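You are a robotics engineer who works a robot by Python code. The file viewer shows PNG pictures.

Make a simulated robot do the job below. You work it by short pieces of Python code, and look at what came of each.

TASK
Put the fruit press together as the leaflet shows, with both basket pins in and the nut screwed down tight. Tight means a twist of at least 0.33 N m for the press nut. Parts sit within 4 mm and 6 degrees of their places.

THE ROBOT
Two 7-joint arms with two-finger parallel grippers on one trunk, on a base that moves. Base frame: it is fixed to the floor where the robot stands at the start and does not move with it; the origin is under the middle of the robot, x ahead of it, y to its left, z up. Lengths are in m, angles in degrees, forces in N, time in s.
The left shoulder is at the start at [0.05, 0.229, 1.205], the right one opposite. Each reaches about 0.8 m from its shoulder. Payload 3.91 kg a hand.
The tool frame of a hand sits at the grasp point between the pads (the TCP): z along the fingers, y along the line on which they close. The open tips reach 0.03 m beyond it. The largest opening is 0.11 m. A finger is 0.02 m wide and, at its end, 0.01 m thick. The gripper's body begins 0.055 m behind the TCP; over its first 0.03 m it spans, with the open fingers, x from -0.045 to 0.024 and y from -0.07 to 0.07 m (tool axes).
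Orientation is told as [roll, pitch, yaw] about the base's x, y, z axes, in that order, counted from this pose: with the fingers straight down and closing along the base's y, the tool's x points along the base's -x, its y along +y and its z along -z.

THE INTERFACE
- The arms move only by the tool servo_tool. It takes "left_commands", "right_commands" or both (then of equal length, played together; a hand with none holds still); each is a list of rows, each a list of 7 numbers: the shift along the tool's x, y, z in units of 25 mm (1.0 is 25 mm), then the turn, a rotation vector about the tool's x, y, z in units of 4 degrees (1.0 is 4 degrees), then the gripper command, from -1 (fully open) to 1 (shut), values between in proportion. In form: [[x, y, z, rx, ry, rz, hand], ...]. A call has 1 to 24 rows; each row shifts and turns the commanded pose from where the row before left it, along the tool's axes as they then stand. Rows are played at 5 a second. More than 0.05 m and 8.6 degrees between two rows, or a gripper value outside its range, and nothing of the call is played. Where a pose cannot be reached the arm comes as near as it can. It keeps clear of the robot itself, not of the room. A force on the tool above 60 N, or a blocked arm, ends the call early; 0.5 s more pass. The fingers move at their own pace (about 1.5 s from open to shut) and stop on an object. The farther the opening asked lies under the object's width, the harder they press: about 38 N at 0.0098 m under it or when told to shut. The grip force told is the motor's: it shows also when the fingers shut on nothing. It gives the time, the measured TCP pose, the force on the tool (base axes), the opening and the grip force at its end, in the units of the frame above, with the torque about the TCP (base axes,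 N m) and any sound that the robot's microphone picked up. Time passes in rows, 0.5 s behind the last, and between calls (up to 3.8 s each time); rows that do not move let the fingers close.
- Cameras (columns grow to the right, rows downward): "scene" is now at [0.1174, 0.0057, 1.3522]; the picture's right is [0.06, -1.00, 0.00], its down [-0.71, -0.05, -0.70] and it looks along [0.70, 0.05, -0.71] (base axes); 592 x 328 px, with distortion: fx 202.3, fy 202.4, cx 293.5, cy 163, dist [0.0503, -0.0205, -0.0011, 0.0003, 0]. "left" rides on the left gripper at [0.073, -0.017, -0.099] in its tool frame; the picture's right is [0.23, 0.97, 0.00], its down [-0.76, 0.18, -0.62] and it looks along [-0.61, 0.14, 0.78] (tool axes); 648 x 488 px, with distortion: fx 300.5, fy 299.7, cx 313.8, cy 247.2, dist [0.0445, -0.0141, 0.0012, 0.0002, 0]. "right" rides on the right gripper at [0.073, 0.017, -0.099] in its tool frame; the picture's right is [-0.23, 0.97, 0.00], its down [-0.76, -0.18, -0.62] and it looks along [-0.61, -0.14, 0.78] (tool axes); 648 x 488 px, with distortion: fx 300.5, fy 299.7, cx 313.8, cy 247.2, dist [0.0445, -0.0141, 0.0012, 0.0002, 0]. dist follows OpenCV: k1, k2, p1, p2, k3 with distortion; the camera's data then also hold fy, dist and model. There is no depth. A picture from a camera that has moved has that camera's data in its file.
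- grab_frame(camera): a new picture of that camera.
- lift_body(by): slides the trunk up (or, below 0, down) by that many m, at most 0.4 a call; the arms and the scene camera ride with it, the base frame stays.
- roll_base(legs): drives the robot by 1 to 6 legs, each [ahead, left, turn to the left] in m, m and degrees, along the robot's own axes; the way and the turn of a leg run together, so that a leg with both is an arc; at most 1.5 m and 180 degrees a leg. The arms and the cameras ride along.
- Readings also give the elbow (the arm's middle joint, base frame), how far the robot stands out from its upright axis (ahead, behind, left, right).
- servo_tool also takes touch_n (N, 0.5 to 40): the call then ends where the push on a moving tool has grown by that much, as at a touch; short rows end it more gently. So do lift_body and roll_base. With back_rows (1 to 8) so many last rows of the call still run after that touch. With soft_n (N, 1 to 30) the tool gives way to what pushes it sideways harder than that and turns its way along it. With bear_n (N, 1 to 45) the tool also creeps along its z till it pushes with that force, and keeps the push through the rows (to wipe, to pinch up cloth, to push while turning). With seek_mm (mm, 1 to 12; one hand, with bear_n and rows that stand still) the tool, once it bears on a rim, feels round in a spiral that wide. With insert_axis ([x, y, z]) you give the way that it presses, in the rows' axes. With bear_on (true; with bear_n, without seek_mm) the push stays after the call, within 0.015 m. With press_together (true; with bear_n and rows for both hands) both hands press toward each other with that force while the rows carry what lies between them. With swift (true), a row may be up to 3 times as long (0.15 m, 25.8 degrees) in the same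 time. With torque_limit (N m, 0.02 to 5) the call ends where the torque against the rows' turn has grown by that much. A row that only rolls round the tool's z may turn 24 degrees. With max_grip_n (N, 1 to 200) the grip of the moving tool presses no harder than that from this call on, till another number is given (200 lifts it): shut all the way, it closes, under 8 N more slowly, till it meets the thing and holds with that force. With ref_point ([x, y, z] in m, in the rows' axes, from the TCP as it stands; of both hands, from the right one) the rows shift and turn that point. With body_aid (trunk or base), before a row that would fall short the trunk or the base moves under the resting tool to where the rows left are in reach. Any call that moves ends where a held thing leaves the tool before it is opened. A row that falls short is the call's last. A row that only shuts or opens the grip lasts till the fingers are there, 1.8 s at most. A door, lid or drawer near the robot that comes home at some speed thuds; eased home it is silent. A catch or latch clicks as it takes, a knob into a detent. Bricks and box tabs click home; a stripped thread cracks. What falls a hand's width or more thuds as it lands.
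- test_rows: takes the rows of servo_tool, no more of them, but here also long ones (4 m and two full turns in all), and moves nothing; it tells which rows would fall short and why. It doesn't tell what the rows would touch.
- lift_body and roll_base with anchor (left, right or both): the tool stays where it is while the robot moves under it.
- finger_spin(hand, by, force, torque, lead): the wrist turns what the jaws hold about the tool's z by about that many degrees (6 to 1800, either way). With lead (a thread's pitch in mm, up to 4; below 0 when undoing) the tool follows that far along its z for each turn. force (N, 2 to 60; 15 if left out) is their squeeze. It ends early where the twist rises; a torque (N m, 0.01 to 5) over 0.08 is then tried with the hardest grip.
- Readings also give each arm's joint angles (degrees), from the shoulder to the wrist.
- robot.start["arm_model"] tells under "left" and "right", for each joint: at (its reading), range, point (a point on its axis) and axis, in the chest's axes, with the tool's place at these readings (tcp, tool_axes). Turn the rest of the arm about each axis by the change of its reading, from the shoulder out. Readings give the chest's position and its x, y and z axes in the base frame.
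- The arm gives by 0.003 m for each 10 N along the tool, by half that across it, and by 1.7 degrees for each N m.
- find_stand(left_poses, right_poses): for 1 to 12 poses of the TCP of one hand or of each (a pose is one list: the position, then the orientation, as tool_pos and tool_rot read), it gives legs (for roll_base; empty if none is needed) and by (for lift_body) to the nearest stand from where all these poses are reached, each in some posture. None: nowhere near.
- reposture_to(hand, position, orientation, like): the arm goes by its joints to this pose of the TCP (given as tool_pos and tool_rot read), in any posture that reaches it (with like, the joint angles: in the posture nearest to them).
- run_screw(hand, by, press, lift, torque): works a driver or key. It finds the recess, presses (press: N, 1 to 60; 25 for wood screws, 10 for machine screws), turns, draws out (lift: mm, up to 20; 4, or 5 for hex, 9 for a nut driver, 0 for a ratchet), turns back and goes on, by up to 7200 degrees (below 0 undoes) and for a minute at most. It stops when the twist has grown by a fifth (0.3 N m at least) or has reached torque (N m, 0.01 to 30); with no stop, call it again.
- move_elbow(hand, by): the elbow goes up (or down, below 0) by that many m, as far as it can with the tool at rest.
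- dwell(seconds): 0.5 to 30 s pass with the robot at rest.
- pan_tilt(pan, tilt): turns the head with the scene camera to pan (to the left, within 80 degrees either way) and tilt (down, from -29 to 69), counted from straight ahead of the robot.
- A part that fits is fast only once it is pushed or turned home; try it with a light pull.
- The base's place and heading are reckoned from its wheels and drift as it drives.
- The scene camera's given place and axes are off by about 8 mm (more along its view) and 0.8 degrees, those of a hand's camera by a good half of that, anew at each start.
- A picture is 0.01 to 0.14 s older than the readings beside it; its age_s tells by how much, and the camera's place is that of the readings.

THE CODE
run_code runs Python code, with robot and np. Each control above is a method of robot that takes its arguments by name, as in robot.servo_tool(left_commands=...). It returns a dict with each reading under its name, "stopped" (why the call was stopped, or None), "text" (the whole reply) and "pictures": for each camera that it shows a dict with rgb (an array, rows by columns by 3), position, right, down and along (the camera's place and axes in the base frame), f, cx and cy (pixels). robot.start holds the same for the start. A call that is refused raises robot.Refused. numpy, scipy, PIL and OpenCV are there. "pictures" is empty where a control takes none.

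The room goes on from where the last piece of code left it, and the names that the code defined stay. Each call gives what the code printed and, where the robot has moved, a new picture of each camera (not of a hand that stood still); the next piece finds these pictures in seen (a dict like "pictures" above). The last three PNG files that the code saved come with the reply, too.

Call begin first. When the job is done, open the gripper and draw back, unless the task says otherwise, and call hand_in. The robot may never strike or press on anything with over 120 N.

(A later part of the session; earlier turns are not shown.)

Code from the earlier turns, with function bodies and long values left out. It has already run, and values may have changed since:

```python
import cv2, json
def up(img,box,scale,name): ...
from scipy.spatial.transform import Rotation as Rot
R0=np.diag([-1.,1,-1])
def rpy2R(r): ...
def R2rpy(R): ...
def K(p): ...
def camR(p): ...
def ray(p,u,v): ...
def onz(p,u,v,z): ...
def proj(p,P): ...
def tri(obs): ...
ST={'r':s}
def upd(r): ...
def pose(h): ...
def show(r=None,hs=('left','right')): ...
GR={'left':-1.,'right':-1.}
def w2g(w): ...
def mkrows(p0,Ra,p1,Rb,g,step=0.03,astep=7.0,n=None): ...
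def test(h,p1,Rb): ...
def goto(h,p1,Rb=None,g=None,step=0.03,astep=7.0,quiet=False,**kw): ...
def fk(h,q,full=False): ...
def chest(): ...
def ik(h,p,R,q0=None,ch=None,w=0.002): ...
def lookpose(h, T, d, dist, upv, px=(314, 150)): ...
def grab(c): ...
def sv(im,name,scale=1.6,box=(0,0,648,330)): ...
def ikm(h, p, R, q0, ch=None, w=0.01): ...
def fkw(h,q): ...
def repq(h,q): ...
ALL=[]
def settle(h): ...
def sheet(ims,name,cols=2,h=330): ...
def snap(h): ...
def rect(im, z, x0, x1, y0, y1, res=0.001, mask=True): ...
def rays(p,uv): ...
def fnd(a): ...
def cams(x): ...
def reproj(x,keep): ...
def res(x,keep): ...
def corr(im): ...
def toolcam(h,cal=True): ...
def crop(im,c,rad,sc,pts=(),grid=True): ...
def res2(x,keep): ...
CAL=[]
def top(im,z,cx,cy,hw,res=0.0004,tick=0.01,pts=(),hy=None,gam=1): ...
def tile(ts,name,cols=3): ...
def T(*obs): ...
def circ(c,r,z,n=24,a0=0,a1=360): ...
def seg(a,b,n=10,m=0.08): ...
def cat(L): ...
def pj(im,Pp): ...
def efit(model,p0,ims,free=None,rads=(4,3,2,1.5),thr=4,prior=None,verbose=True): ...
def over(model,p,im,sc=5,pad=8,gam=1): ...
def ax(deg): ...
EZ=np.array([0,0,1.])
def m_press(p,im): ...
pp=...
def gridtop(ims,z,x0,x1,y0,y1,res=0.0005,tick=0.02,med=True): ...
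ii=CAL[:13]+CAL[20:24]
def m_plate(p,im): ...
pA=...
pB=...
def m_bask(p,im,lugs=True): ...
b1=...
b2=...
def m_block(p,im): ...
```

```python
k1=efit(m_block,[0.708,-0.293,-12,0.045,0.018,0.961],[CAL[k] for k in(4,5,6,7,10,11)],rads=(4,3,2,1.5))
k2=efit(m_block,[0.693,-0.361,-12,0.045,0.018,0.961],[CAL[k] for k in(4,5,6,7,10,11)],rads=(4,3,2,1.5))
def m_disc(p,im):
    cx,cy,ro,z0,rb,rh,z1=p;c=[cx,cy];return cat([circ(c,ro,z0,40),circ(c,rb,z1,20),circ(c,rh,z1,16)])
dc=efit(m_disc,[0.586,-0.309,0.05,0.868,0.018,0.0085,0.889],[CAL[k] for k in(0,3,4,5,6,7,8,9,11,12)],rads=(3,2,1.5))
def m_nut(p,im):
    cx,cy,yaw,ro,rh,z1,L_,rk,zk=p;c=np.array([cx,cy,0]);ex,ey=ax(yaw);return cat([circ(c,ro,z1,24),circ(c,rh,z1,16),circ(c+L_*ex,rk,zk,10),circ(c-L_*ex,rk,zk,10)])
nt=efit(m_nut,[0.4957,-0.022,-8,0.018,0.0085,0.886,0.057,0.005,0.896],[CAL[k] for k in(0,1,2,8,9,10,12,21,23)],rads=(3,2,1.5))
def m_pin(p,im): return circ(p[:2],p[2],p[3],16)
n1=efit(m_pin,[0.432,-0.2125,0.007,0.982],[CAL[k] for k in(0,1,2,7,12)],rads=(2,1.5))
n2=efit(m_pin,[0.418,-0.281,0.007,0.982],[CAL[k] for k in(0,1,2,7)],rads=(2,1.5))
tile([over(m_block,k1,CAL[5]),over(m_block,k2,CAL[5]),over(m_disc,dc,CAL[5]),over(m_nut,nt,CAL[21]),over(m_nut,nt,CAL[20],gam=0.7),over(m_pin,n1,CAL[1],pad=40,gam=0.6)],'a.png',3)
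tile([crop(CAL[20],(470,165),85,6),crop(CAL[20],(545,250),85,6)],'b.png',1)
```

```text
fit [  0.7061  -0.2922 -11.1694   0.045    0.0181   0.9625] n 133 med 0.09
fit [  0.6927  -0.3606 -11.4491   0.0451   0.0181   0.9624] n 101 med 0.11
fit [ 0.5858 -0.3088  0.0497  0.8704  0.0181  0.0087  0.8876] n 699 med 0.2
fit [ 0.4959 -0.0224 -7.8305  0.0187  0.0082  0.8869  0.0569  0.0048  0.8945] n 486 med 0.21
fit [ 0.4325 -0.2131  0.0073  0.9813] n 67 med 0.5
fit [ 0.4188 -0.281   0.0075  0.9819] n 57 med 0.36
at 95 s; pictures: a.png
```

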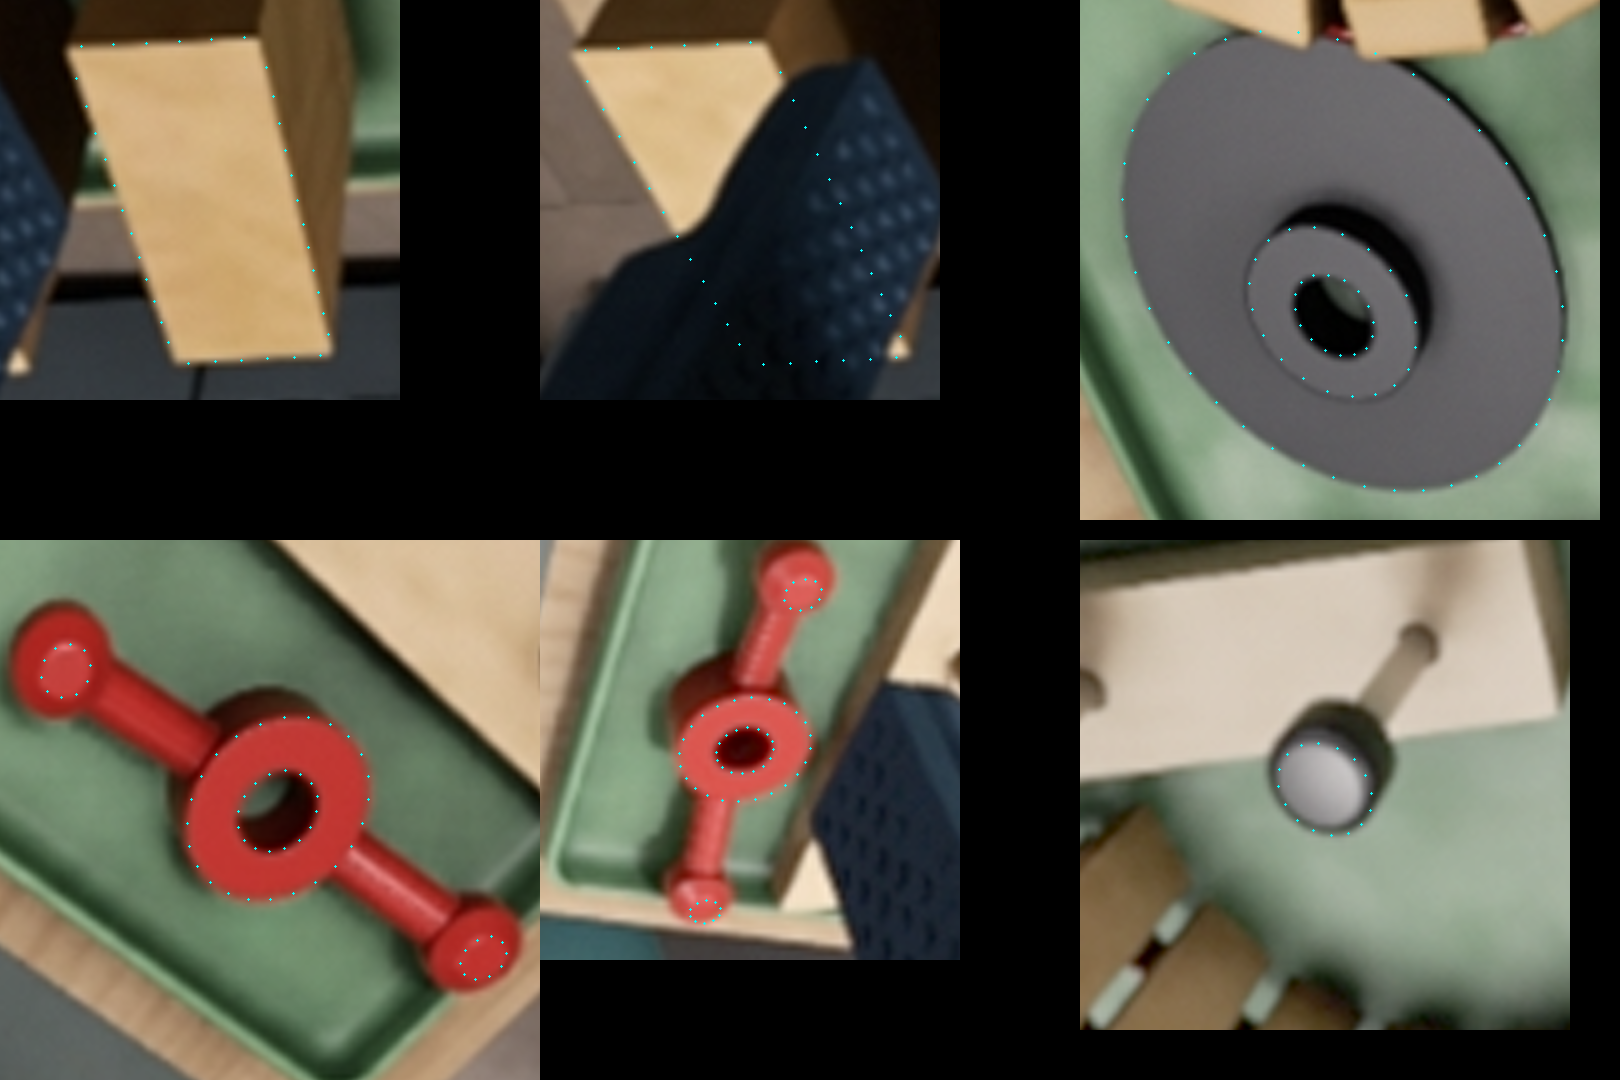

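```python
PC=np.array([pp[0],pp[1],0]);PX,PY=ax(pp[2])
def Rt(yaw,tilt=0):
    # tilt>0: the hand leans toward its camera side
    return Rot.from_euler('z',yaw,degrees=True).as_matrix()@Rot.from_euler('y',-tilt,degrees=True).as_matrix()@R0
need={'plA':([0.4886,-0.078,0.912],Rt(77.6),-282),'plB':([0.741,-0.101,0.912],Rt(169),-191),
'far':(PC+0.045*PX+0.955*EZ,Rt(165,22),-195),'near':(PC-0.045*PX+0.955*EZ,Rt(-15,22),-15),
'b1':([0.668,-0.132,0.972],Rt(-101),-101),'b2':([0.534,-0.244,0.972],Rt(-101),-101),
'bfar':(PC+0.1*PX+1.06*EZ,Rt(-105),-105),'bnear':(PC-0.1*PX+1.06*EZ,Rt(75),-285),'bnear2':(PC-0.1*PX+1.06*EZ,Rt(75),75),
'pin':([0.42,-0.281,1.1],Rt(-100),-100),'sL':(PC+0.094*PY+1.13*EZ,Rt(-105),-105),'sR':(PC-0.094*PY+1.13*EZ,Rt(-105),-105),
'k2':([0.693,-0.361,0.975],Rt(-101),-101),'k2up':([0.693,-0.361,1.05],Rt(-101),-101),'kp':(PC+0.032*PY+1.16*EZ,Rt(-105),-105),'disc':([0.586,-0.309,0.9],Rt(-100),-100),'nut':([0.496,-0.022,0.9],Rt(-8),-8),'nutP':(PC+1.1*EZ,Rt(30),30)}
def standch(a,b,hd,z=1.205):
    n_,l_=ax(-10);return a*n_+b*l_+z*EZ,Rot.from_euler('z',hd,degrees=True).as_matrix()
for st in((0.09,0.25,15),(0.07,0.24,25)):
    print(st)
    for k,(p,R,yw) in need.items():
        print('  ',k,ikm('right',p,R,q0=[110,35,-95,80,-72,95,np.clip(-120-(yw-st[2]),-170,170)],ch=standch(*st)))
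```

```text
(0.09, 0.25, 15)
   plA (array([  38.,   99.,  -66.,  131., -104.,   65.,  155.]), 0.0, 0.0, array([ 0.308, -0.279,  1.233]))
   plB (array([ 76.,  62., -88.,  69., -92.,  78.,  33.]), 0.0, 0.0, array([ 0.461, -0.192,  1.166]))
   far (array([ 86.,  13., -99.,  44., -66.,  91.,  59.]), 0.0, 0.0, array([0.548, 0.051, 1.181]))
   near (array([  95.,   19., -109.,   99., -109.,   80.,  -65.]), 0.0, 0.0, array([0.55 , 0.022, 1.224]))
   b1 (array([ 77.,  79., -82.,  91., -93.,  85., -52.]), 0.0, 0.0, array([ 0.392, -0.248,  1.19 ]))
   b2 (array([ 60., 109., -77., 106., -85.,  72., -67.]), 0.0, 0.0, array([ 0.25 , -0.285,  1.251]))
   bfar (array([ 100.,   16., -101.,   52.,  -77.,   89.,  -25.]), 0.0, 0.0, array([0.546, 0.035, 1.251]))
   bnear (array([ 137.,    2., -141.,   98.,  -34.,   52.,  172.]), 0.0, 0.0, array([0.455, 0.081, 1.421]))
   bnear2 (array([ 103.,   22.,  -97.,   98.,  -79.,   86., -165.]), 0.0, 0.0, array([0.544, 0.004, 1.267]))
   pin (array([ 67., 135., -67., 115., -73.,  89., -82.]), 0.0, 0.0, array([ 0.121, -0.251,  1.291]))
   sL (array([ 108.,    0., -102.,   48.,  -69.,   93.,  -14.]), 0.0, 0.0, array([0.522, 0.116, 1.295]))
   sR (array([ 116.,   38., -104.,   95.,  -70.,   90.,   -6.]), 0.0, 0.0, array([ 0.51 , -0.087,  1.312]))
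   k2 (array([  85.,   72.,  -94.,   34.,  -84.,   84., -102.]), 0.0, 0.0, array([ 0.426, -0.226,  1.194]))
   k2up (array([  97.,   72.,  -92.,   34.,  -92.,   94., -102.]), 0.0, 0.0, array([ 0.425, -0.227,  1.219]))
   kp (array([ 115.,   13., -105.,   66.,  -65.,   92.,  -10.]), 0.0, 0.0, array([0.524, 0.045, 1.329]))
   disc (array([ 42.,  96., -69.,  80., -80.,  64., -82.]), 0.0, 0.0, array([ 0.316, -0.278,  1.22 ]))
   nut (array([  37.,   86.,  -63.,  132., -110.,   74., -109.]), 0.0, 0.0, array([ 0.348, -0.268,  1.181]))
   nutP (array([ 107.,   22., -101.,   79.,  -74.,   89., -140.]), 0.0, 0.0, array([0.538, 0.002, 1.289]))
(0.07, 0.24, 25)
   plA (array([  59.,  111.,  -91.,  133., -103.,   61.,  152.]), 0.0, 0.0, array([ 0.306, -0.265,  1.252]))
   plB (array([ 71.,  75., -85.,  72., -91.,  76.,  32.]), 0.0, 0.0, array([ 0.463, -0.189,  1.174]))
   far (array([ 86.,  29., -99.,  53., -66.,  89.,  62.]), 0.0, 0.0, array([0.563, 0.037, 1.185]))
   near (array([  94.,   32., -109.,  104., -111.,   82.,  -63.]), 0.0, 0.0, array([0.563, 0.021, 1.219]))
   b1 (array([ 45.,  93., -55.,  92., -88.,  80., -54.]), 0.0, 0.0, array([ 0.392, -0.24 ,  1.213]))
   b2 (array([ 56., 121., -83., 106., -79.,  65., -71.]), 0.0, 0.0, array([ 0.261, -0.262,  1.287]))
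   bfar (array([ 101.,   31., -102.,   60.,  -79.,   89.,  -22.]), 0.0, 0.0, array([0.559, 0.023, 1.252]))
   bnear (array([ 138.,   13., -147.,  102.,  -37.,   53.,  172.]), 0.0032, 2.6, array([0.473, 0.075, 1.42 ]))
   bnear2 (array([ 103.,   35.,  -98.,  103.,  -80.,   87., -162.]), 0.0, 0.0, array([0.556, 0.003, 1.262]))
   pin (array([ 75., 145., -73., 113., -76.,  92., -85.]), 0.0, 0.0, array([ 0.123, -0.236,  1.272]))
   sL (array([ 109.,   15., -104.,   57.,  -70.,   93.,   -9.]), 0.0, 0.0, array([0.541, 0.104, 1.299]))
   sR (array([ 116.,   51., -104.,   99.,  -73.,   94.,   -3.]), 0.0, 0.0, array([ 0.521, -0.091,  1.294]))
   k2 (array([  70.,   83.,  -76.,   34.,  -86.,   85., -104.]), 0.0, 0.0, array([ 0.431, -0.216,  1.191]))
   k2up (array([  94.,   84.,  -83.,   34.,  -98.,   96., -104.]), 0.0, 0.0, array([ 0.431, -0.216,  1.211]))
   kp (array([ 116.,   27., -106.,   73.,  -67.,   93.,   -7.]), 0.0, 0.0, array([0.539, 0.037, 1.325]))
   disc (array([ 44., 106., -84.,  79., -68.,  55., -88.]), 0.0, 0.0, array([ 0.34 , -0.256,  1.255]))
   nut (array([  34.,  101.,  -67.,  134., -107.,   61., -107.]), 0.0, 0.0, array([ 0.369, -0.248,  1.242]))
   nutP (array([ 108.,   35., -102.,   84.,  -75.,   90., -137.]), 0.0, 0.0, array([ 0.551, -0.003,  1.283]))
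at 95 s; pictures: none, as the robot has not moved
```

```python
goto('left',[0.50,0.15,1.22],rpy2R([0,0,-10]),quiet=True)
r=upd(robot.roll_base(legs=[[-0.015,0,0],[0,0.10,0],[0,0,25]]));print(r['text'])
```

```text
clock: 100.0
left_tool_pos: [0.4601, 0.4086, 1.2217]
left_tool_rot: [-0.3, -0.1, 14.4]
left_force: [-0.8, -0.4, -0.5]
left_wrist_torque: [-0.01, -0.01, 0.01]
left_width: 0.11
left_grip_force: 0.1
left_joint angles: [122.2, 31.0, -88.7, 105.3, -58.4, 99.1, -102.6]
left_elbow: [0.3116, 0.6643, 1.3541]
right_tool_pos: [0.6032, -0.0208, 1.2]
right_tool_rot: [0.0, 0.0, -65.8]
right_force: [0.0, -0.7, 0.0]
right_wrist_torque: [0.03, 0.04, 0.01]
right_width: 0.1099
right_grip_force: 0.0
right_joint angles: [138.9, 67.1, -116.1, 101.9, -68.4, 105.5, -66.5]
right_elbow: [0.3961, -0.2228, 1.3016]
trunk travel left (down, up): [-0.425, 0.078]
robot x, y, heading: [0.129, 0.2351, 14.5]
stands out: [0.467, 0.295, 0.427, 0.575]
chest position: [0.1277, 0.2333, 1.2047]
chest axes: [[0.9687, 0.2484, 0.0001], [-0.2484, 0.9687, 0.0003], [0.0, -0.0003, 1.0]]
head pan, tilt: [3.7, 45.5]
stops so far: 1
at 100 s; pictures: scene, right, left
```

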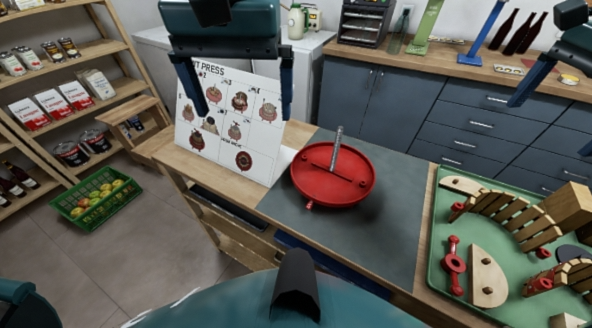

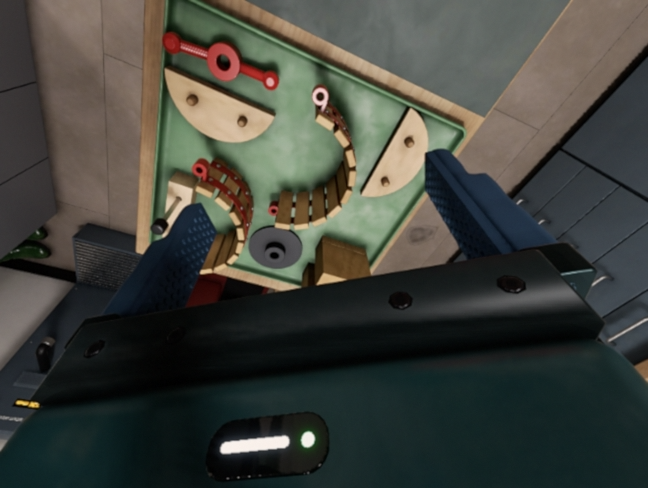

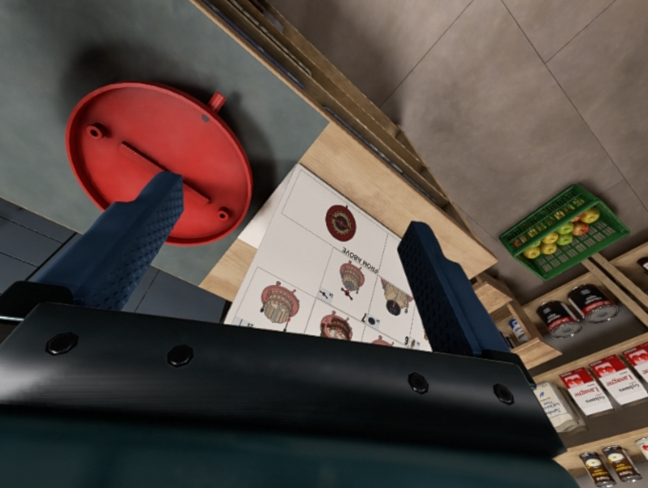

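```python
CMD={h:pose(h) for h in('left','right')}
def blend(h,w):
    p,R=pose(h);pc,Rc_=CMD[h];CMD[h]=(pc+w*(p-pc),Rc_@Rot.from_rotvec(w*Rot.from_matrix(Rc_.T@R).as_rotvec()).as_matrix())
def mv(h,p1=None,Rb=None,g=None,step=0.025,astep=7.0,quiet=False,hold=1,w=0.3,d=None,**kw):
    p0,Ra=CMD[h]
    p1=p0.copy() if p1 is None else np.array(p1,float)
    if d is not None:p1=p1+np.array(d,float)
    if Rb is None: Rb=Ra
    if g is not None: GR[h]=float(g)
    rows=mkrows(p0,Ra,p1,Rb,GR[h],step,astep)+[[0,0,0,0,0,0,GR[h]]]*hold
    for i in range(0,len(rows),24):
        r=upd(robot.servo_tool(**{h+'_commands':rows[i:i+24]},**kw))
        if r['stopped']: break
    if r['stopped'] or any(k in kw for k in('soft_n','bear_n')) or 'short' in r['text']:
        CMD[h]=pose(h);print('   >>',[l for l in r['text'].split('\n') if not l.startswith(('left_','right_','clock','trunk t','robot x','stands','chest','head pan','stops so'))])
    else:
        CMD[h]=(p1,Rb);err=pose(h)[0]-p1
        if np.linalg.norm(err)>0.004: print('   !! off by',err)
        blend(h,w)
        ex=[l for l in r['text'].split('\n') if not l.startswith(('left_','right_','clock','trunk t','robot x','stands','chest','head pan','stops so'))]
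        if ex:print('   >>',ex)
    if not quiet: show(r,(h,))
    return r
def yawto(h,p1,yaw0,yaw1,tilt=0,**kw):
    # turn the long way if need be, in pieces
    p0=CMD[h][0];n=int(np.ceil(abs(yaw1-yaw0)/150)) or 1
    for i in range(1,n+1):
        r=mv(h,p0+(np.array(p1)-p0)*i/n,Rt(yaw0+(yaw1-yaw0)*i/n,tilt),**kw)
        if r['stopped']:break
    return r
def fmask(h,w):
    # rough gripper mask for opening w
    m=np.full((488,648),255,np.uint8);tc=toolcam(h)
    for sg in(-1,1):
        pts=[[x_,sg*(w/2+y_),z_] for x_ in(-0.012,0.012) for y_,z_ in((-0.001,0.0315),(0.011,0.0315),(0.018,0.005),(-0.001,-0.055),(0.024,-0.055))]
        cv2.fillConvexPoly(m,cv2.convexHull(np.round(pj(tc,np.array(pts))).astype(np.int32)),0)
    poly=[(0,275),(35,295),(520,352),(648,400),(648,488),(0,488)] if h=='left' else [(0,400),(70,312),(560,238),(600,245),(648,380),(648,488),(0,488)]
    cv2.fillPoly(m,[np.array(poly)],0);return m
def shot(h):
    im=snap(h);ALL.pop();o=corr(im);o['w']=ST['r'][h+'_width'];o['mask']=fmask(h,o['w']);return o
V=[]
for p,yw in(([0.60,-0.05,1.12],-100),([0.55,-0.17,1.12],-30),([0.62,-0.16,1.12],-10),([0.58,0.02,1.13],-10),([0.58,0.22,1.16],0),([0.66,0.19,1.16],60)):
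    r=mv('right',p,Rt(yw));V.append(shot('right'))
VL=shot('left')
upd(robot.pan_tilt(pan=-25,tilt=48));sheet(V,'a.png')
```

```text
>> ["right joints allow a turn about the tool's z of: [210.0, -130.0]"]
t 101.3 stopped: None
  right [0.5979, -0.0501, 1.1196] [-0.1, 0.0, -99.9] F [0.2, 0.3, -0.6] T [0.02, -0.02, -0.01] w 0.1099 g 0.0 J [133.5, 76.4, -120.2, 108.9, -77.1, 98.7, -34.7]
   >> ["right joints allow a turn about the tool's z of: [290.0, -50.0]"]
t 104.0 stopped: None
  right [0.5524, -0.1706, 1.1217] [-0.2, 0.0, -29.7] F [-0.3, 0.4, 0.6] T [0.0, 0.0, 0.0] w 0.1099 g 0.0 J [135.8, 96.9, -110.7, 108.3, -86.8, 115.3, -122.8]
   >> ["right joints allow a turn about the tool's z of: [310.0, -20.0]"]
t 105.2 stopped: None
  right [0.6208, -0.1611, 1.1181] [0.2, 0.1, -10.1] F [0.4, 0.0, -0.2] T [0.01, -0.02, -0.01] w 0.1099 g 0.1 J [129.5, 84.5, -113.2, 94.7, -84.9, 105.7, -145.3]
   >> ["right joints allow a turn about the tool's z of: [290.0, -60.0]"]
t 107.3 stopped: None
  right [0.5803, 0.0193, 1.1296] [0.2, 0.0, -10.2] F [0.1, 0.6, -0.7] T [0.0, -0.03, 0.02] w 0.1099 g 0.1 J [129.6, 68.6, -113.6, 113.9, -72.0, 96.7, -111.9]
   >> ["right joints allow a turn about the tool's z of: [300.0, -70.0]"]
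t 109.8 stopped: None
  right [0.5794, 0.219, 1.1591] [-0.3, 0.0, 0.2] F [-0.4, 0.0, 0.0] T [-0.04, 0.03, 0.03] w 0.1099 g 0.1 J [123.4, 33.3, -105.7, 99.8, -62.4, 89.5, -103.4]
   >> ["right joints allow a turn about the tool's z of: [340.0, 0.0]"]
t 112.8 stopped: None
  right [0.6598, 0.1905, 1.1587] [-0.2, 0.0, 59.8] F [0.3, -0.1, 0.5] T [0.01, 0.04, -0.02] w 0.1099 g 0.0 J [93.2, 31.9, -66.7, 84.1, -90.0, 115.2, -172.7]
at 114 s; pictures: scene, right, a.png
```

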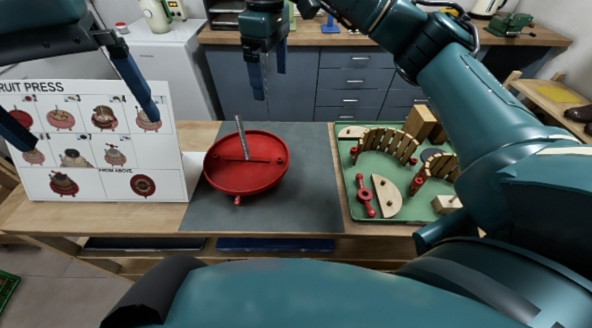

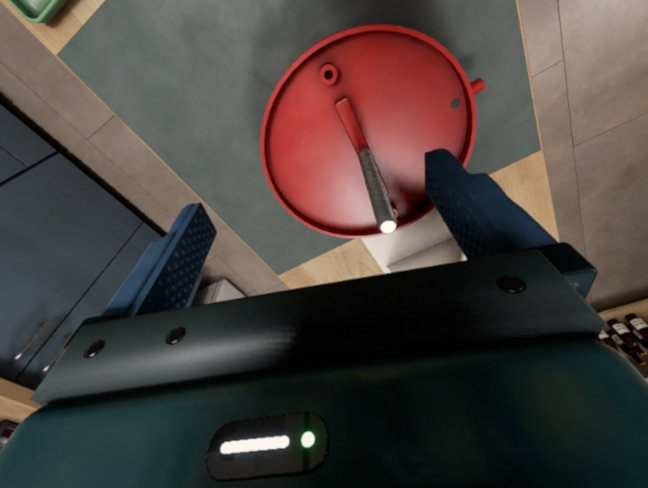

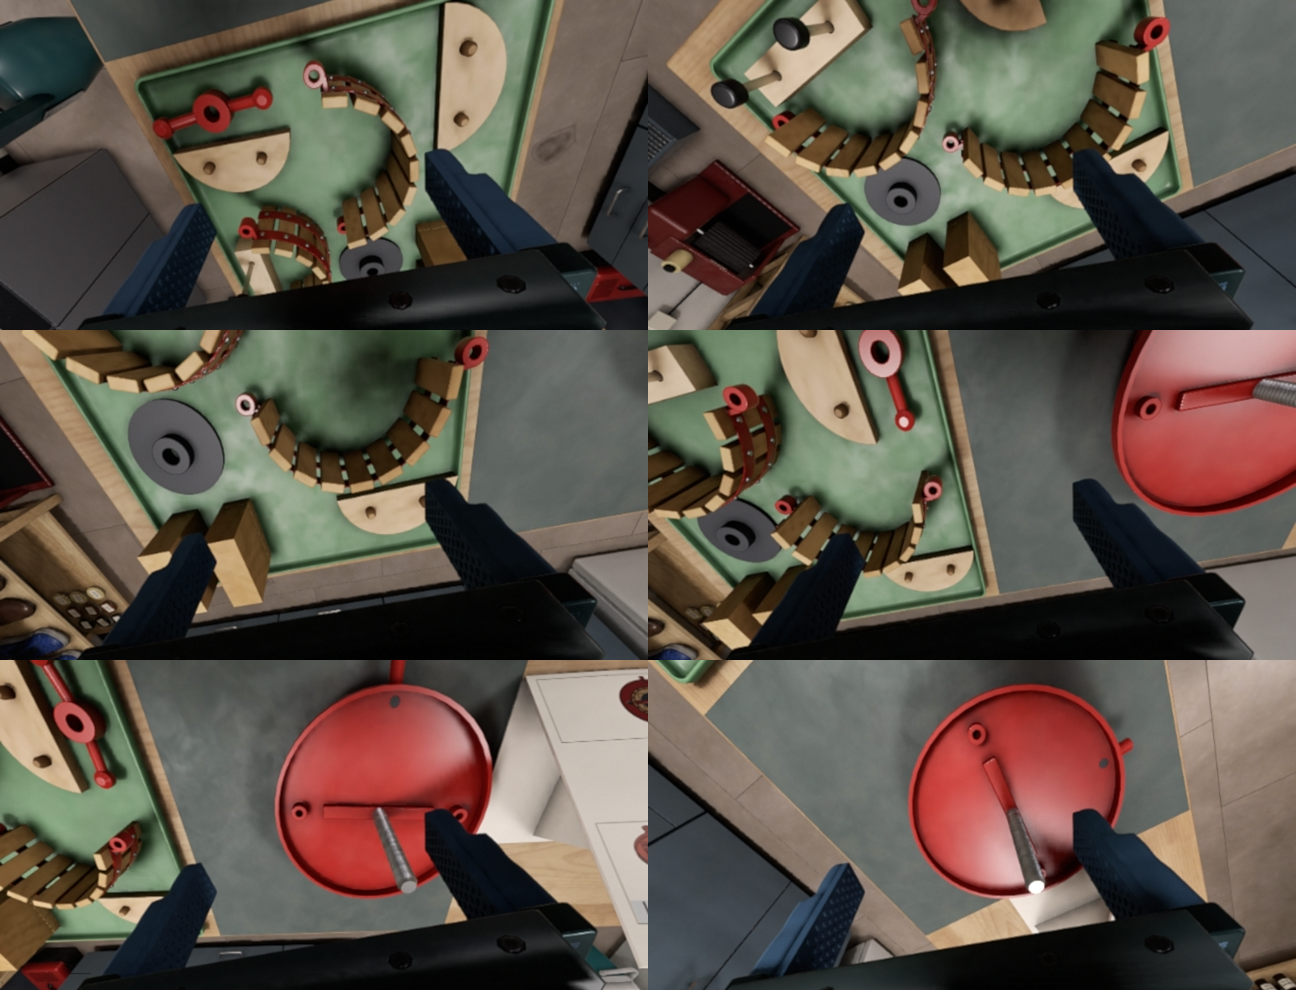

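```python
def m_plate(p,im):
    cx,cy,yaw,R_,off,zt=p[:6];c=np.array([cx,cy,0]);ex,ey=ax(yaw);a=np.degrees(np.arccos(off/R_));hl=np.sqrt(R_**2-off**2)
    return cat([circ(c,R_,zt,30,yaw-a+3,yaw+a-3),seg(c+off*ex-hl*ey+zt*EZ,c+off*ex+hl*ey+zt*EZ,20)])
OBJ={'press':(m_press,pp,True),'pA':(m_plate,pA[:6].copy(),True),'pB':(m_plate,pB[:6].copy(),True),'b1':(m_bask,b1,True),'b2':(m_bask,b2,True),'k1':(m_block,k1,True),'k2':(m_block,k2,True),'disc':(m_disc,dc,False),'nut':(m_nut,nt,True),'n1':(m_pin,n1,False),'n2':(m_pin,n2,False)}
def xf(t,p,hasyaw):
    p=np.array(p,float);c=np.array([0.6,0.0]);a=np.radians(t[2]);M=np.array([[np.cos(a),-np.sin(a)],[np.sin(a),np.cos(a)]])
    p[:2]=M@(p[:2]-c)+c+t[:2]
    if hasyaw:p[2]+=t[2]
    return p
def m_world(t,im):
    Pp,Tt=cat([m(xf(t,p,hy),im) for m,p,hy in OBJ.values()]);return Pp+t[3]*EZ,Tt
tile([over(m_world,[0,0,0,0],V[k]) for k in(0,4)],'a.png',2)
tw=efit(m_world,[0,0,0,0],V,free=[0,1,2],rads=(10,8,6,4,3,2,1.5))
tw=efit(m_world,tw,V,rads=(1.5,))
for im in V+[VL]: efit(m_world,tw,[im],free=[0,1,2],rads=(2,1.5))
tile([over(m_world,tw,V[k]) for k in(0,4)],'b.png',2)
```

```text
fit [ 0.      0.0003 -0.0789  0.    ] n 2108 med 0.42
fit [-0.      0.0003 -0.0778  0.0002] n 2109 med 0.42
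fit [-0.0002  0.0005 -0.1983  0.0002] n 393 med 0.28
fit [ 0.0002  0.0009 -0.0535  0.0002] n 409 med 0.22
fit [-0.0003 -0.0003 -0.0457  0.0002] n 362 med 0.19
fit [-0.0001  0.     -0.0189  0.0002] n 504 med 0.17
fit [0.0026 0.0015 0.4728 0.0002] n 376 med 0.21
fit [ 0.0006  0.0004 -0.0813  0.0002] n 179 med 0.21
fit [-0.0014  0.0006 -0.071   0.0002] n 155 med 0.19
at 114 s; pictures: a.png, b.png
```

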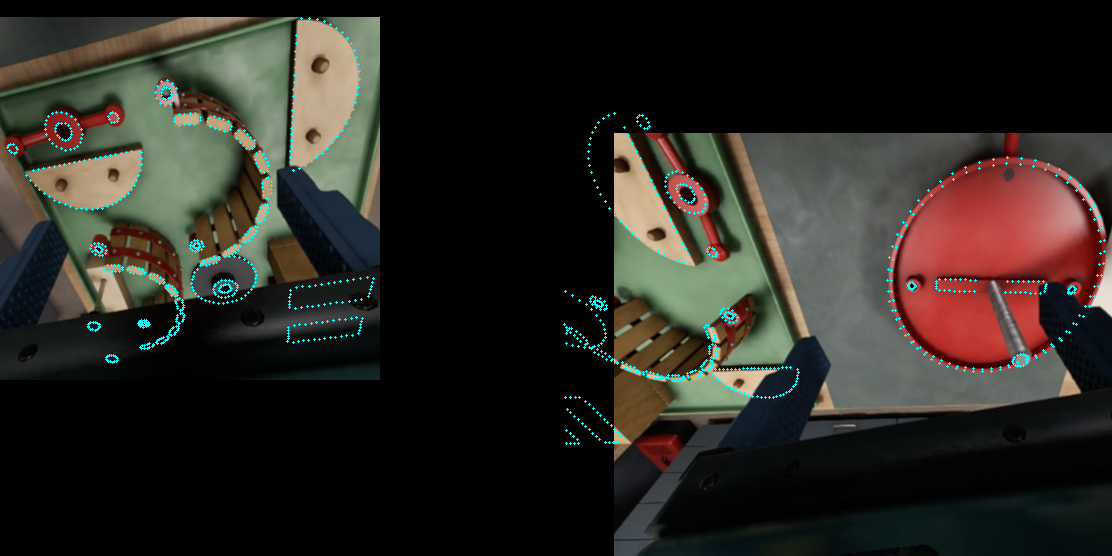

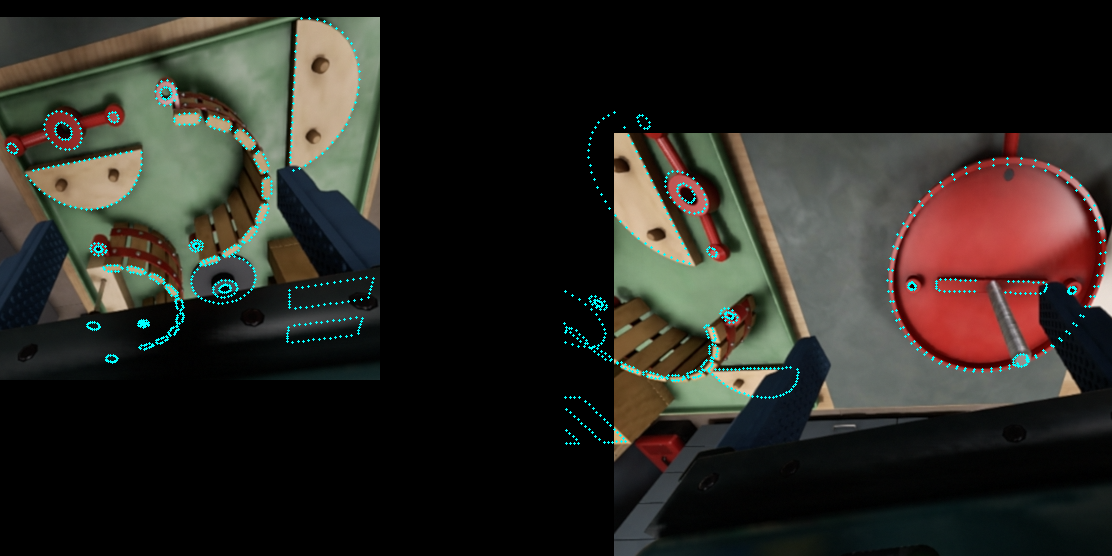

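```python
for k,(m,p,hy) in OBJ.items(): OBJ[k]=(m,xf(tw,p,hy),hy)
_mv=mv
def extra(r): return [l for l in r['text'].split('\n') if not l.startswith(('left_','right_','clock','trunk t','robot x','stands','chest','head pan','stops so','left joints allow','right joints allow'))]
def mv(h,p1=None,Rb=None,g=None,step=0.025,astep=7.0,quiet=False,hold=1,w=0.3,d=None,**kw):
    p0,Ra=CMD[h]
    p1=p0.copy() if p1 is None else np.array(p1,float)
    if d is not None:p1=p1+np.array(d,float)
    if Rb is None: Rb=Ra
    if g is not None: GR[h]=float(g)
    rows=mkrows(p0,Ra,p1,Rb,GR[h],step,astep)+[[0,0,0,0,0,0,GR[h]]]*hold
    for i in range(0,len(rows),24):
        r=upd(robot.servo_tool(**{h+'_commands':rows[i:i+24]},**kw))
        if extra(r):print('   >>',extra(r))
        if r['stopped']: break
    if r['stopped'] or any(k in kw for k in('soft_n','bear_n')) or 'short' in r['text']: CMD[h]=pose(h)
    else:
        CMD[h]=(p1,Rb);err=pose(h)[0]-p1
        if np.linalg.norm(err)>0.004: print('   !! off by',err)
        blend(h,w)
    if not quiet: show(r,(h,))
    return r
mv('left',[0.37,0.60,1.2],Rt(15))
mv('right',[0.60,0.08,1.14],Rt(-30))
p=OBJ['pA'][1];ex,ey=ax(p[2]);gA=np.r_[p[:2],0]+0.030*ex
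yawto('right',gA+1.08*EZ,-30,p[2]-180,g=w2g(0.092))
mv('right',gA+0.97*EZ)
im=shot('right');q=efit(m_plate,p,[im],free=[0,1,2]);print(q-p)
tile([over(m_plate,q,im)],'a.png',1)
```

```text
t 116.5 stopped: None
  left [0.3698, 0.5999, 1.2012] [0.2, 0.0, 14.9] F [0.7, -0.4, -0.1] T [0.04, 0.0, -0.02] w 0.11 g 0.0 J [120.4, 69.8, -85.8, 120.4, -62.9, 112.1, -123.2]
t 119.5 stopped: None
  right [0.6007, 0.08, 1.1397] [0.2, -0.3, -29.9] F [0.6, 0.9, -0.2] T [0.03, 0.01, 0.03] w 0.1099 g 0.0 J [104.5, 58.0, -84.3, 107.9, -77.1, 104.4, -83.8]
t 123.8 stopped: None
  right [0.5436, 0.0006, 1.1094] [0.1, -0.1, -156.3] F [0.8, 0.6, -0.4] T [0.0, -0.03, -0.02] w 0.0922 g 0.1 J [107.6, 77.8, -89.5, 123.1, -77.0, 102.9, 37.5]
t 128.0 stopped: None
  right [0.4888, -0.0786, 1.0792] [0.0, 0.0, 77.6] F [0.0, 0.6, -0.1] T [-0.03, 0.0, -0.02] w 0.0922 g 0.2 J [100.6, 99.1, -83.4, 132.1, -79.6, 103.8, 150.9]
t 129.3 stopped: None
  right [0.4872, -0.0764, 0.9692] [0.1, 0.1, 77.8] F [0.1, 0.0, -0.1] T [-0.03, 0.0, 0.01] w 0.0922 g 0.0 J [88.0, 100.5, -99.4, 133.6, -97.5, 81.7, 150.3]
fit [   0.4949   -0.0478 -102.5758    0.07      0.0092    0.8802] n 49 med 0.13
[-0.0001  0.0004 -0.0978  0.      0.      0.    ]
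at 129 s; pictures: scene, right, left, a.png
```

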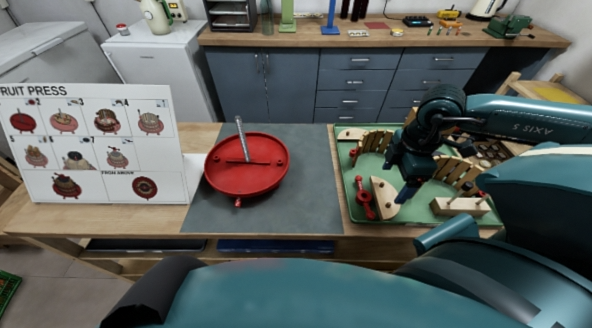

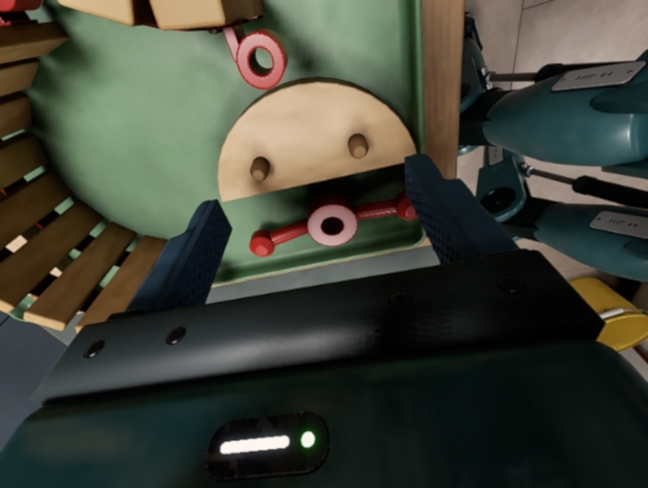

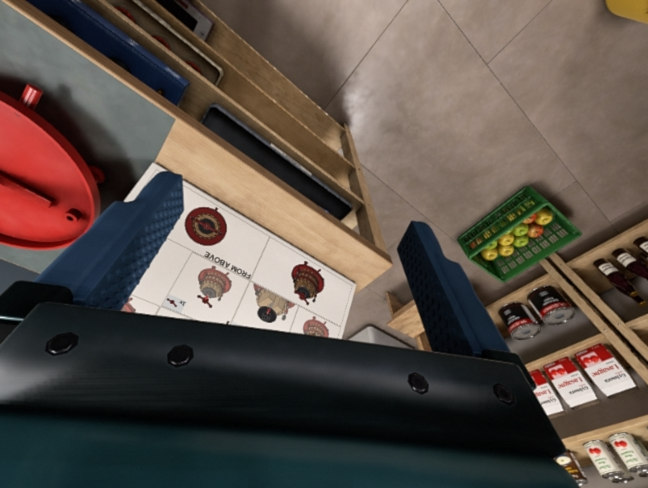

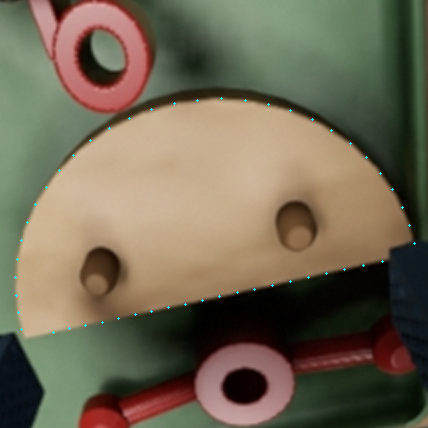

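```python
mv('right',gA+0.92*EZ)
im=shot('right');q=efit(m_plate,p,[im],free=[0,1,2,5]);print(q-p)
tile([crop(im,(320,170),140,4)],'a.png',1)
r=mv('right',gA+0.904*EZ,step=0.002,touch_n=4)
```

```text
t 130.2 stopped: None
  right [0.4873, -0.0762, 0.9183] [0.1, 0.1, 77.8] F [0.6, -0.6, -0.3] T [0.02, 0.04, -0.02] w 0.0922 g 0.1 J [82.1, 97.6, -104.9, 130.8, -104.4, 72.4, 151.9]
fit [   0.4949   -0.0459 -102.4727    0.07      0.0092    0.8807] n 35 med 0.08
[-0.      0.0023  0.0053  0.      0.      0.0005]
   >> ["stopped in row 6 (right hand): the force on the tool changed by as much as was asked; the commanded pose now lies on the row's line, as far along as the tool got"]
t 131.9 stopped: stopped in row 6 (right hand): the force on the tool changed by as much as was asked; the commanded pose now lies on the row's line, as far along as the tool got
  right [0.4875, -0.0769, 0.9127] [0.1, 0.0, 77.8] F [-0.4, -0.3, 0.5] T [0.01, -0.02, 0.01] w 0.0922 g 0.2 J [81.4, 97.0, -105.3, 130.1, -105.1, 71.3, 152.2]
at 132 s; pictures: scene, right, a.png
```

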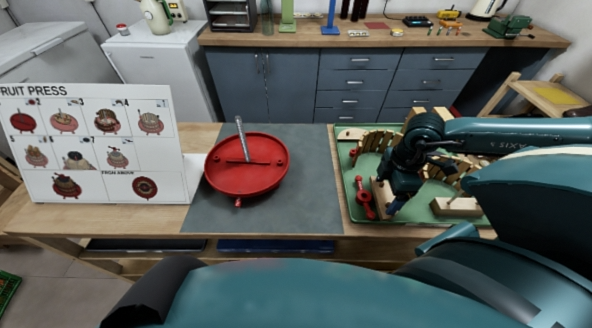

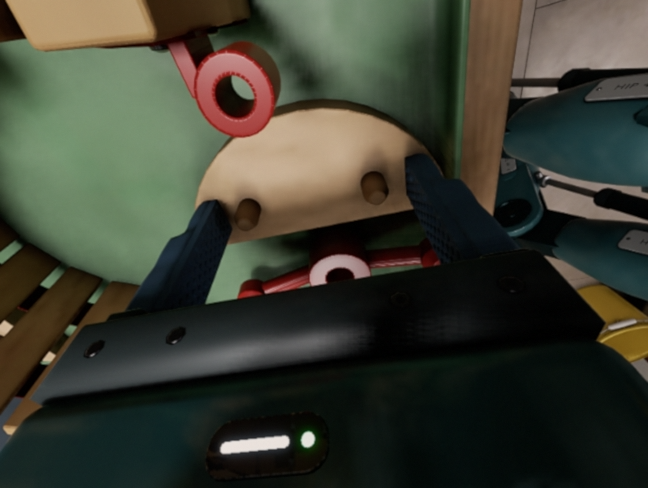

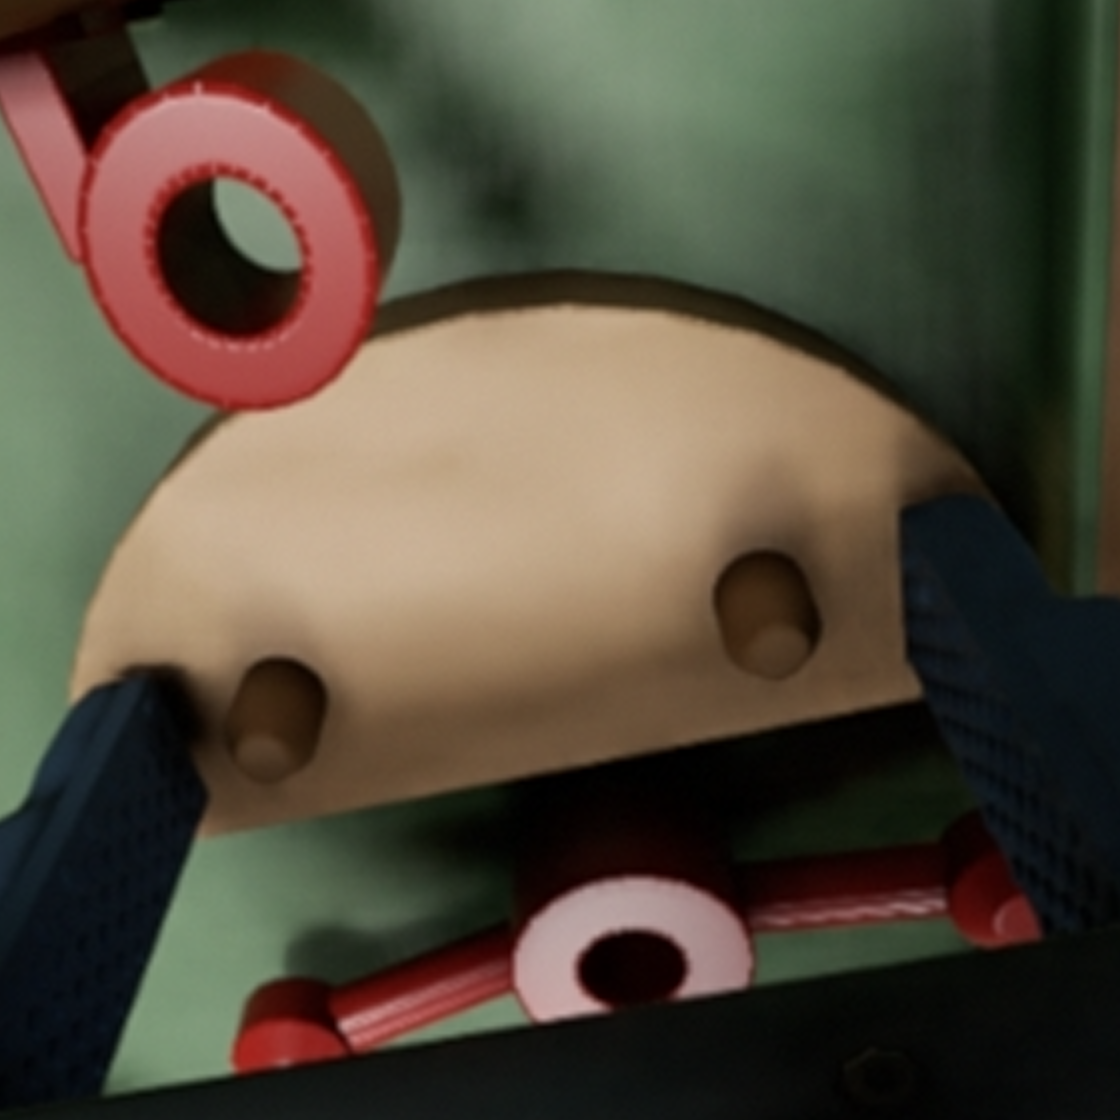

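```python
mv('right',[gA[0],gA[1]+0.001,0.9108],step=0.002)
r=mv('right',g=w2g(0.06),max_grip_n=25,hold=5)
im0=shot('right')
r=mv('right',d=[0,0,0.02],step=0.005)
im=shot('right')
def held(model,p,im_from,im_to,hasyaw=True):
    # where the thing is if it rode with the tool (tool upright or equally tilted)
    p=np.array(p,float);dR=im_to['tR']@im_from['tR'].T;a=np.degrees(np.arctan2(dR[1,0],dR[0,0]))
    c=dR@(np.r_[p[:2],im_from['tp'][2]]-im_from['tp'])+im_to['tp'];p[:2]=c[:2]
    if hasyaw:p[2]+=a
    return p
q0=efit(m_plate,p,[im0],free=[0,1,2,5]);q1=held(m_plate,q0,im0,im);q1[5]+=im['tp'][2]-im0['tp'][2];print(q1);q2=efit(m_plate,q1,[im],free=[0,1,2,5])
tile([over(m_plate,q0,im0),over(m_plate,q2,im)],'a.png',2)
```

```text
t 132.5 stopped: None
  right [0.4875, -0.0769, 0.9127] [0.0, 0.0, 77.8] F [-0.7, -1.0, 5.7] T [-0.01, -0.01, -0.04] w 0.0921 g 0.1 J [81.3, 96.9, -105.3, 130.1, -105.1, 71.2, 152.2]
t 135.1 stopped: None
  right [0.4874, -0.077, 0.9128] [0.0, 0.0, 77.8] F [0.3, -0.9, 5.5] T [0.02, 0.05, -0.02] w 0.0749 g 21.8 J [81.2, 97.0, -105.3, 130.1, -105.1, 71.2, 152.1]
t 136.3 stopped: None
  right [0.4904, -0.0773, 0.9307] [0.0, 0.0, 77.8] F [-1.0, -0.4, 0.4] T [0.01, 0.0, -0.01] w 0.0749 g 21.4 J [82.5, 98.2, -102.5, 131.1, -102.6, 74.4, 151.2]
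fit [   0.4939   -0.0476 -102.7374    0.07      0.0092    0.8796] n 35 med 0.09
[   0.4969   -0.0479 -102.7374    0.07      0.0092    0.8975]
fit [   0.4966   -0.0476 -102.8163    0.07      0.0092    0.8978] n 36 med 0.12
at 136 s; pictures: scene, right, a.png
```

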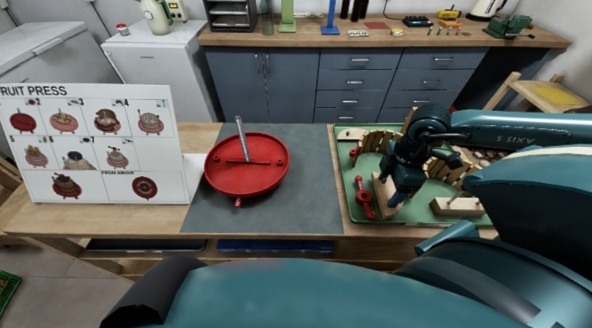

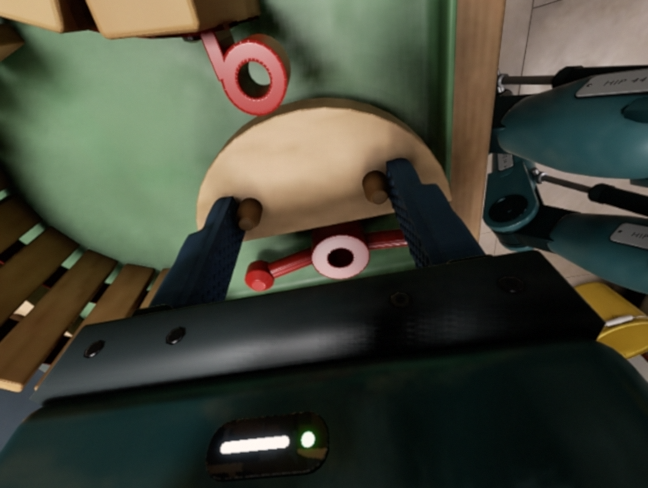

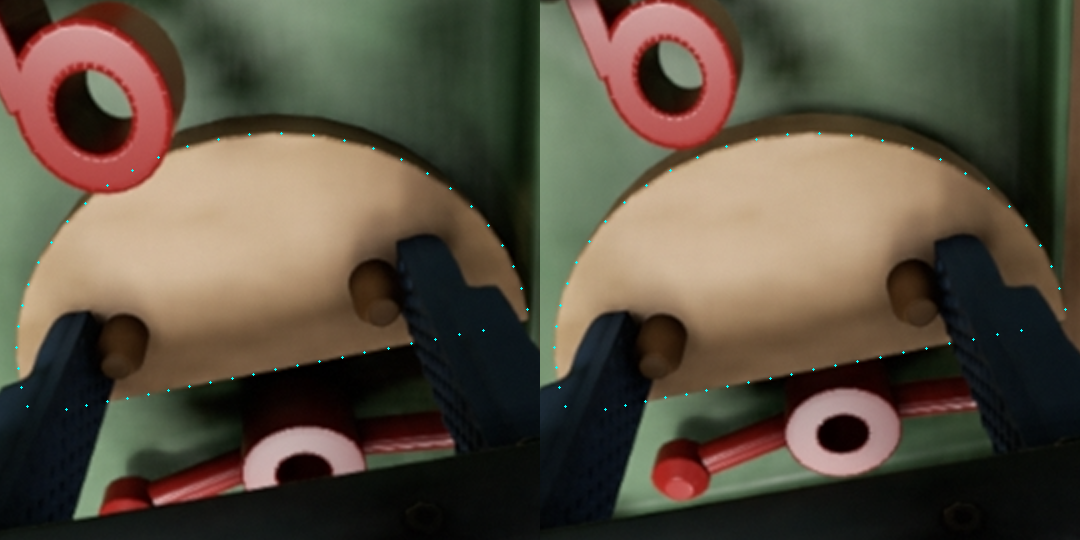

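```python
def m_ring(p,im): return cat([circ(p[:2],p[3],p[2],24),circ(p[:2],p[4],p[2],16)])
for i_ in(im0,im):
    print(i_['tp'],i_['position'])
    efit(m_ring,[0.4959,-0.022,0.8869,0.0187,0.0082],[i_],free=[0,1],rads=(6,3,2))
    efit(m_ring,[0.4777,-0.137,0.9412,0.009,0.0043],[i_],free=[0,1],rads=(10,6,3,2))
print(CMD['right'][0],ST['r']['chest position'])
```

```text
[ 0.4874 -0.077   0.9128] [ 0.4534 -0.1435  1.0157]
fit [ 0.4952 -0.022   0.8869  0.0187  0.0082] n 13 med 0.24
fit [ 0.4768 -0.1364  0.9412  0.009   0.0043] n 34 med 0.4
[ 0.4904 -0.0773  0.9307] [ 0.4561 -0.1435  1.0341]
fit [ 0.4965 -0.0214  0.8869  0.0187  0.0082] n 33 med 0.41
fit [ 0.4779 -0.136   0.9412  0.009   0.0043] n 32 med 0.27
[ 0.4887 -0.0769  0.9315] [0.1279, 0.2323, 1.2062]
at 136 s; pictures: none, as the robot has not moved
```

```python
PP=OBJ['press'][1].copy();PC=np.array([PP[0],PP[1],0]);PX,PY=ax(PP[2]);PYAW=PP[2]
mv('right',[0.489,-0.075,1.03])
mv('right',[0.62,0.05,1.13],Rt(-235))
mv('right',PC+0.066*PX+1.14*EZ,Rt(PYAW+180))
mv('right',PC+0.066*PX+1.09*EZ)
sc=grab('scene');print(proj(sc,CMD['right'][0]))
tile([crop(sc,proj(sc,CMD['right'][0])[0]+[0,-20],70,7)],'a.png',1)
```

```text
t 137.7 stopped: None
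  right [0.4905, -0.0747, 1.0284] [0.0, 0.0, 77.8] F [0.8, 0.5, -0.8] T [0.01, -0.01, 0.02] w 0.0749 g 22.3 J [89.9, 100.7, -87.1, 134.0, -88.0, 92.0, 150.0]
t 139.9 stopped: None
  right [0.6229, 0.0511, 1.1282] [0.2, -0.2, 124.9] F [0.1, -1.0, -0.6] T [-0.01, 0.02, -0.01] w 0.0749 g 22.1 J [101.5, 60.7, -83.5, 104.1, -80.1, 104.7, 114.7]
t 142.6 stopped: None
  right [0.7238, 0.2609, 1.1409] [0.2, 0.1, 164.7] F [0.2, 0.0, -1.1] T [0.0, -0.01, 0.03] w 0.0749 g 22.4 J [100.9, 15.5, -84.5, 54.3, -86.5, 103.1, 69.4]
t 143.7 stopped: None
  right [0.7228, 0.2605, 1.0894] [0.2, 0.1, 164.6] F [0.0, 0.0, -0.6] T [0.0, 0.01, -0.03] w 0.0749 g 21.4 J [96.0, 17.9, -85.9, 59.6, -88.3, 98.3, 71.8]
[[243.888  92.234]]
at 144 s; pictures: scene, right, a.png
```

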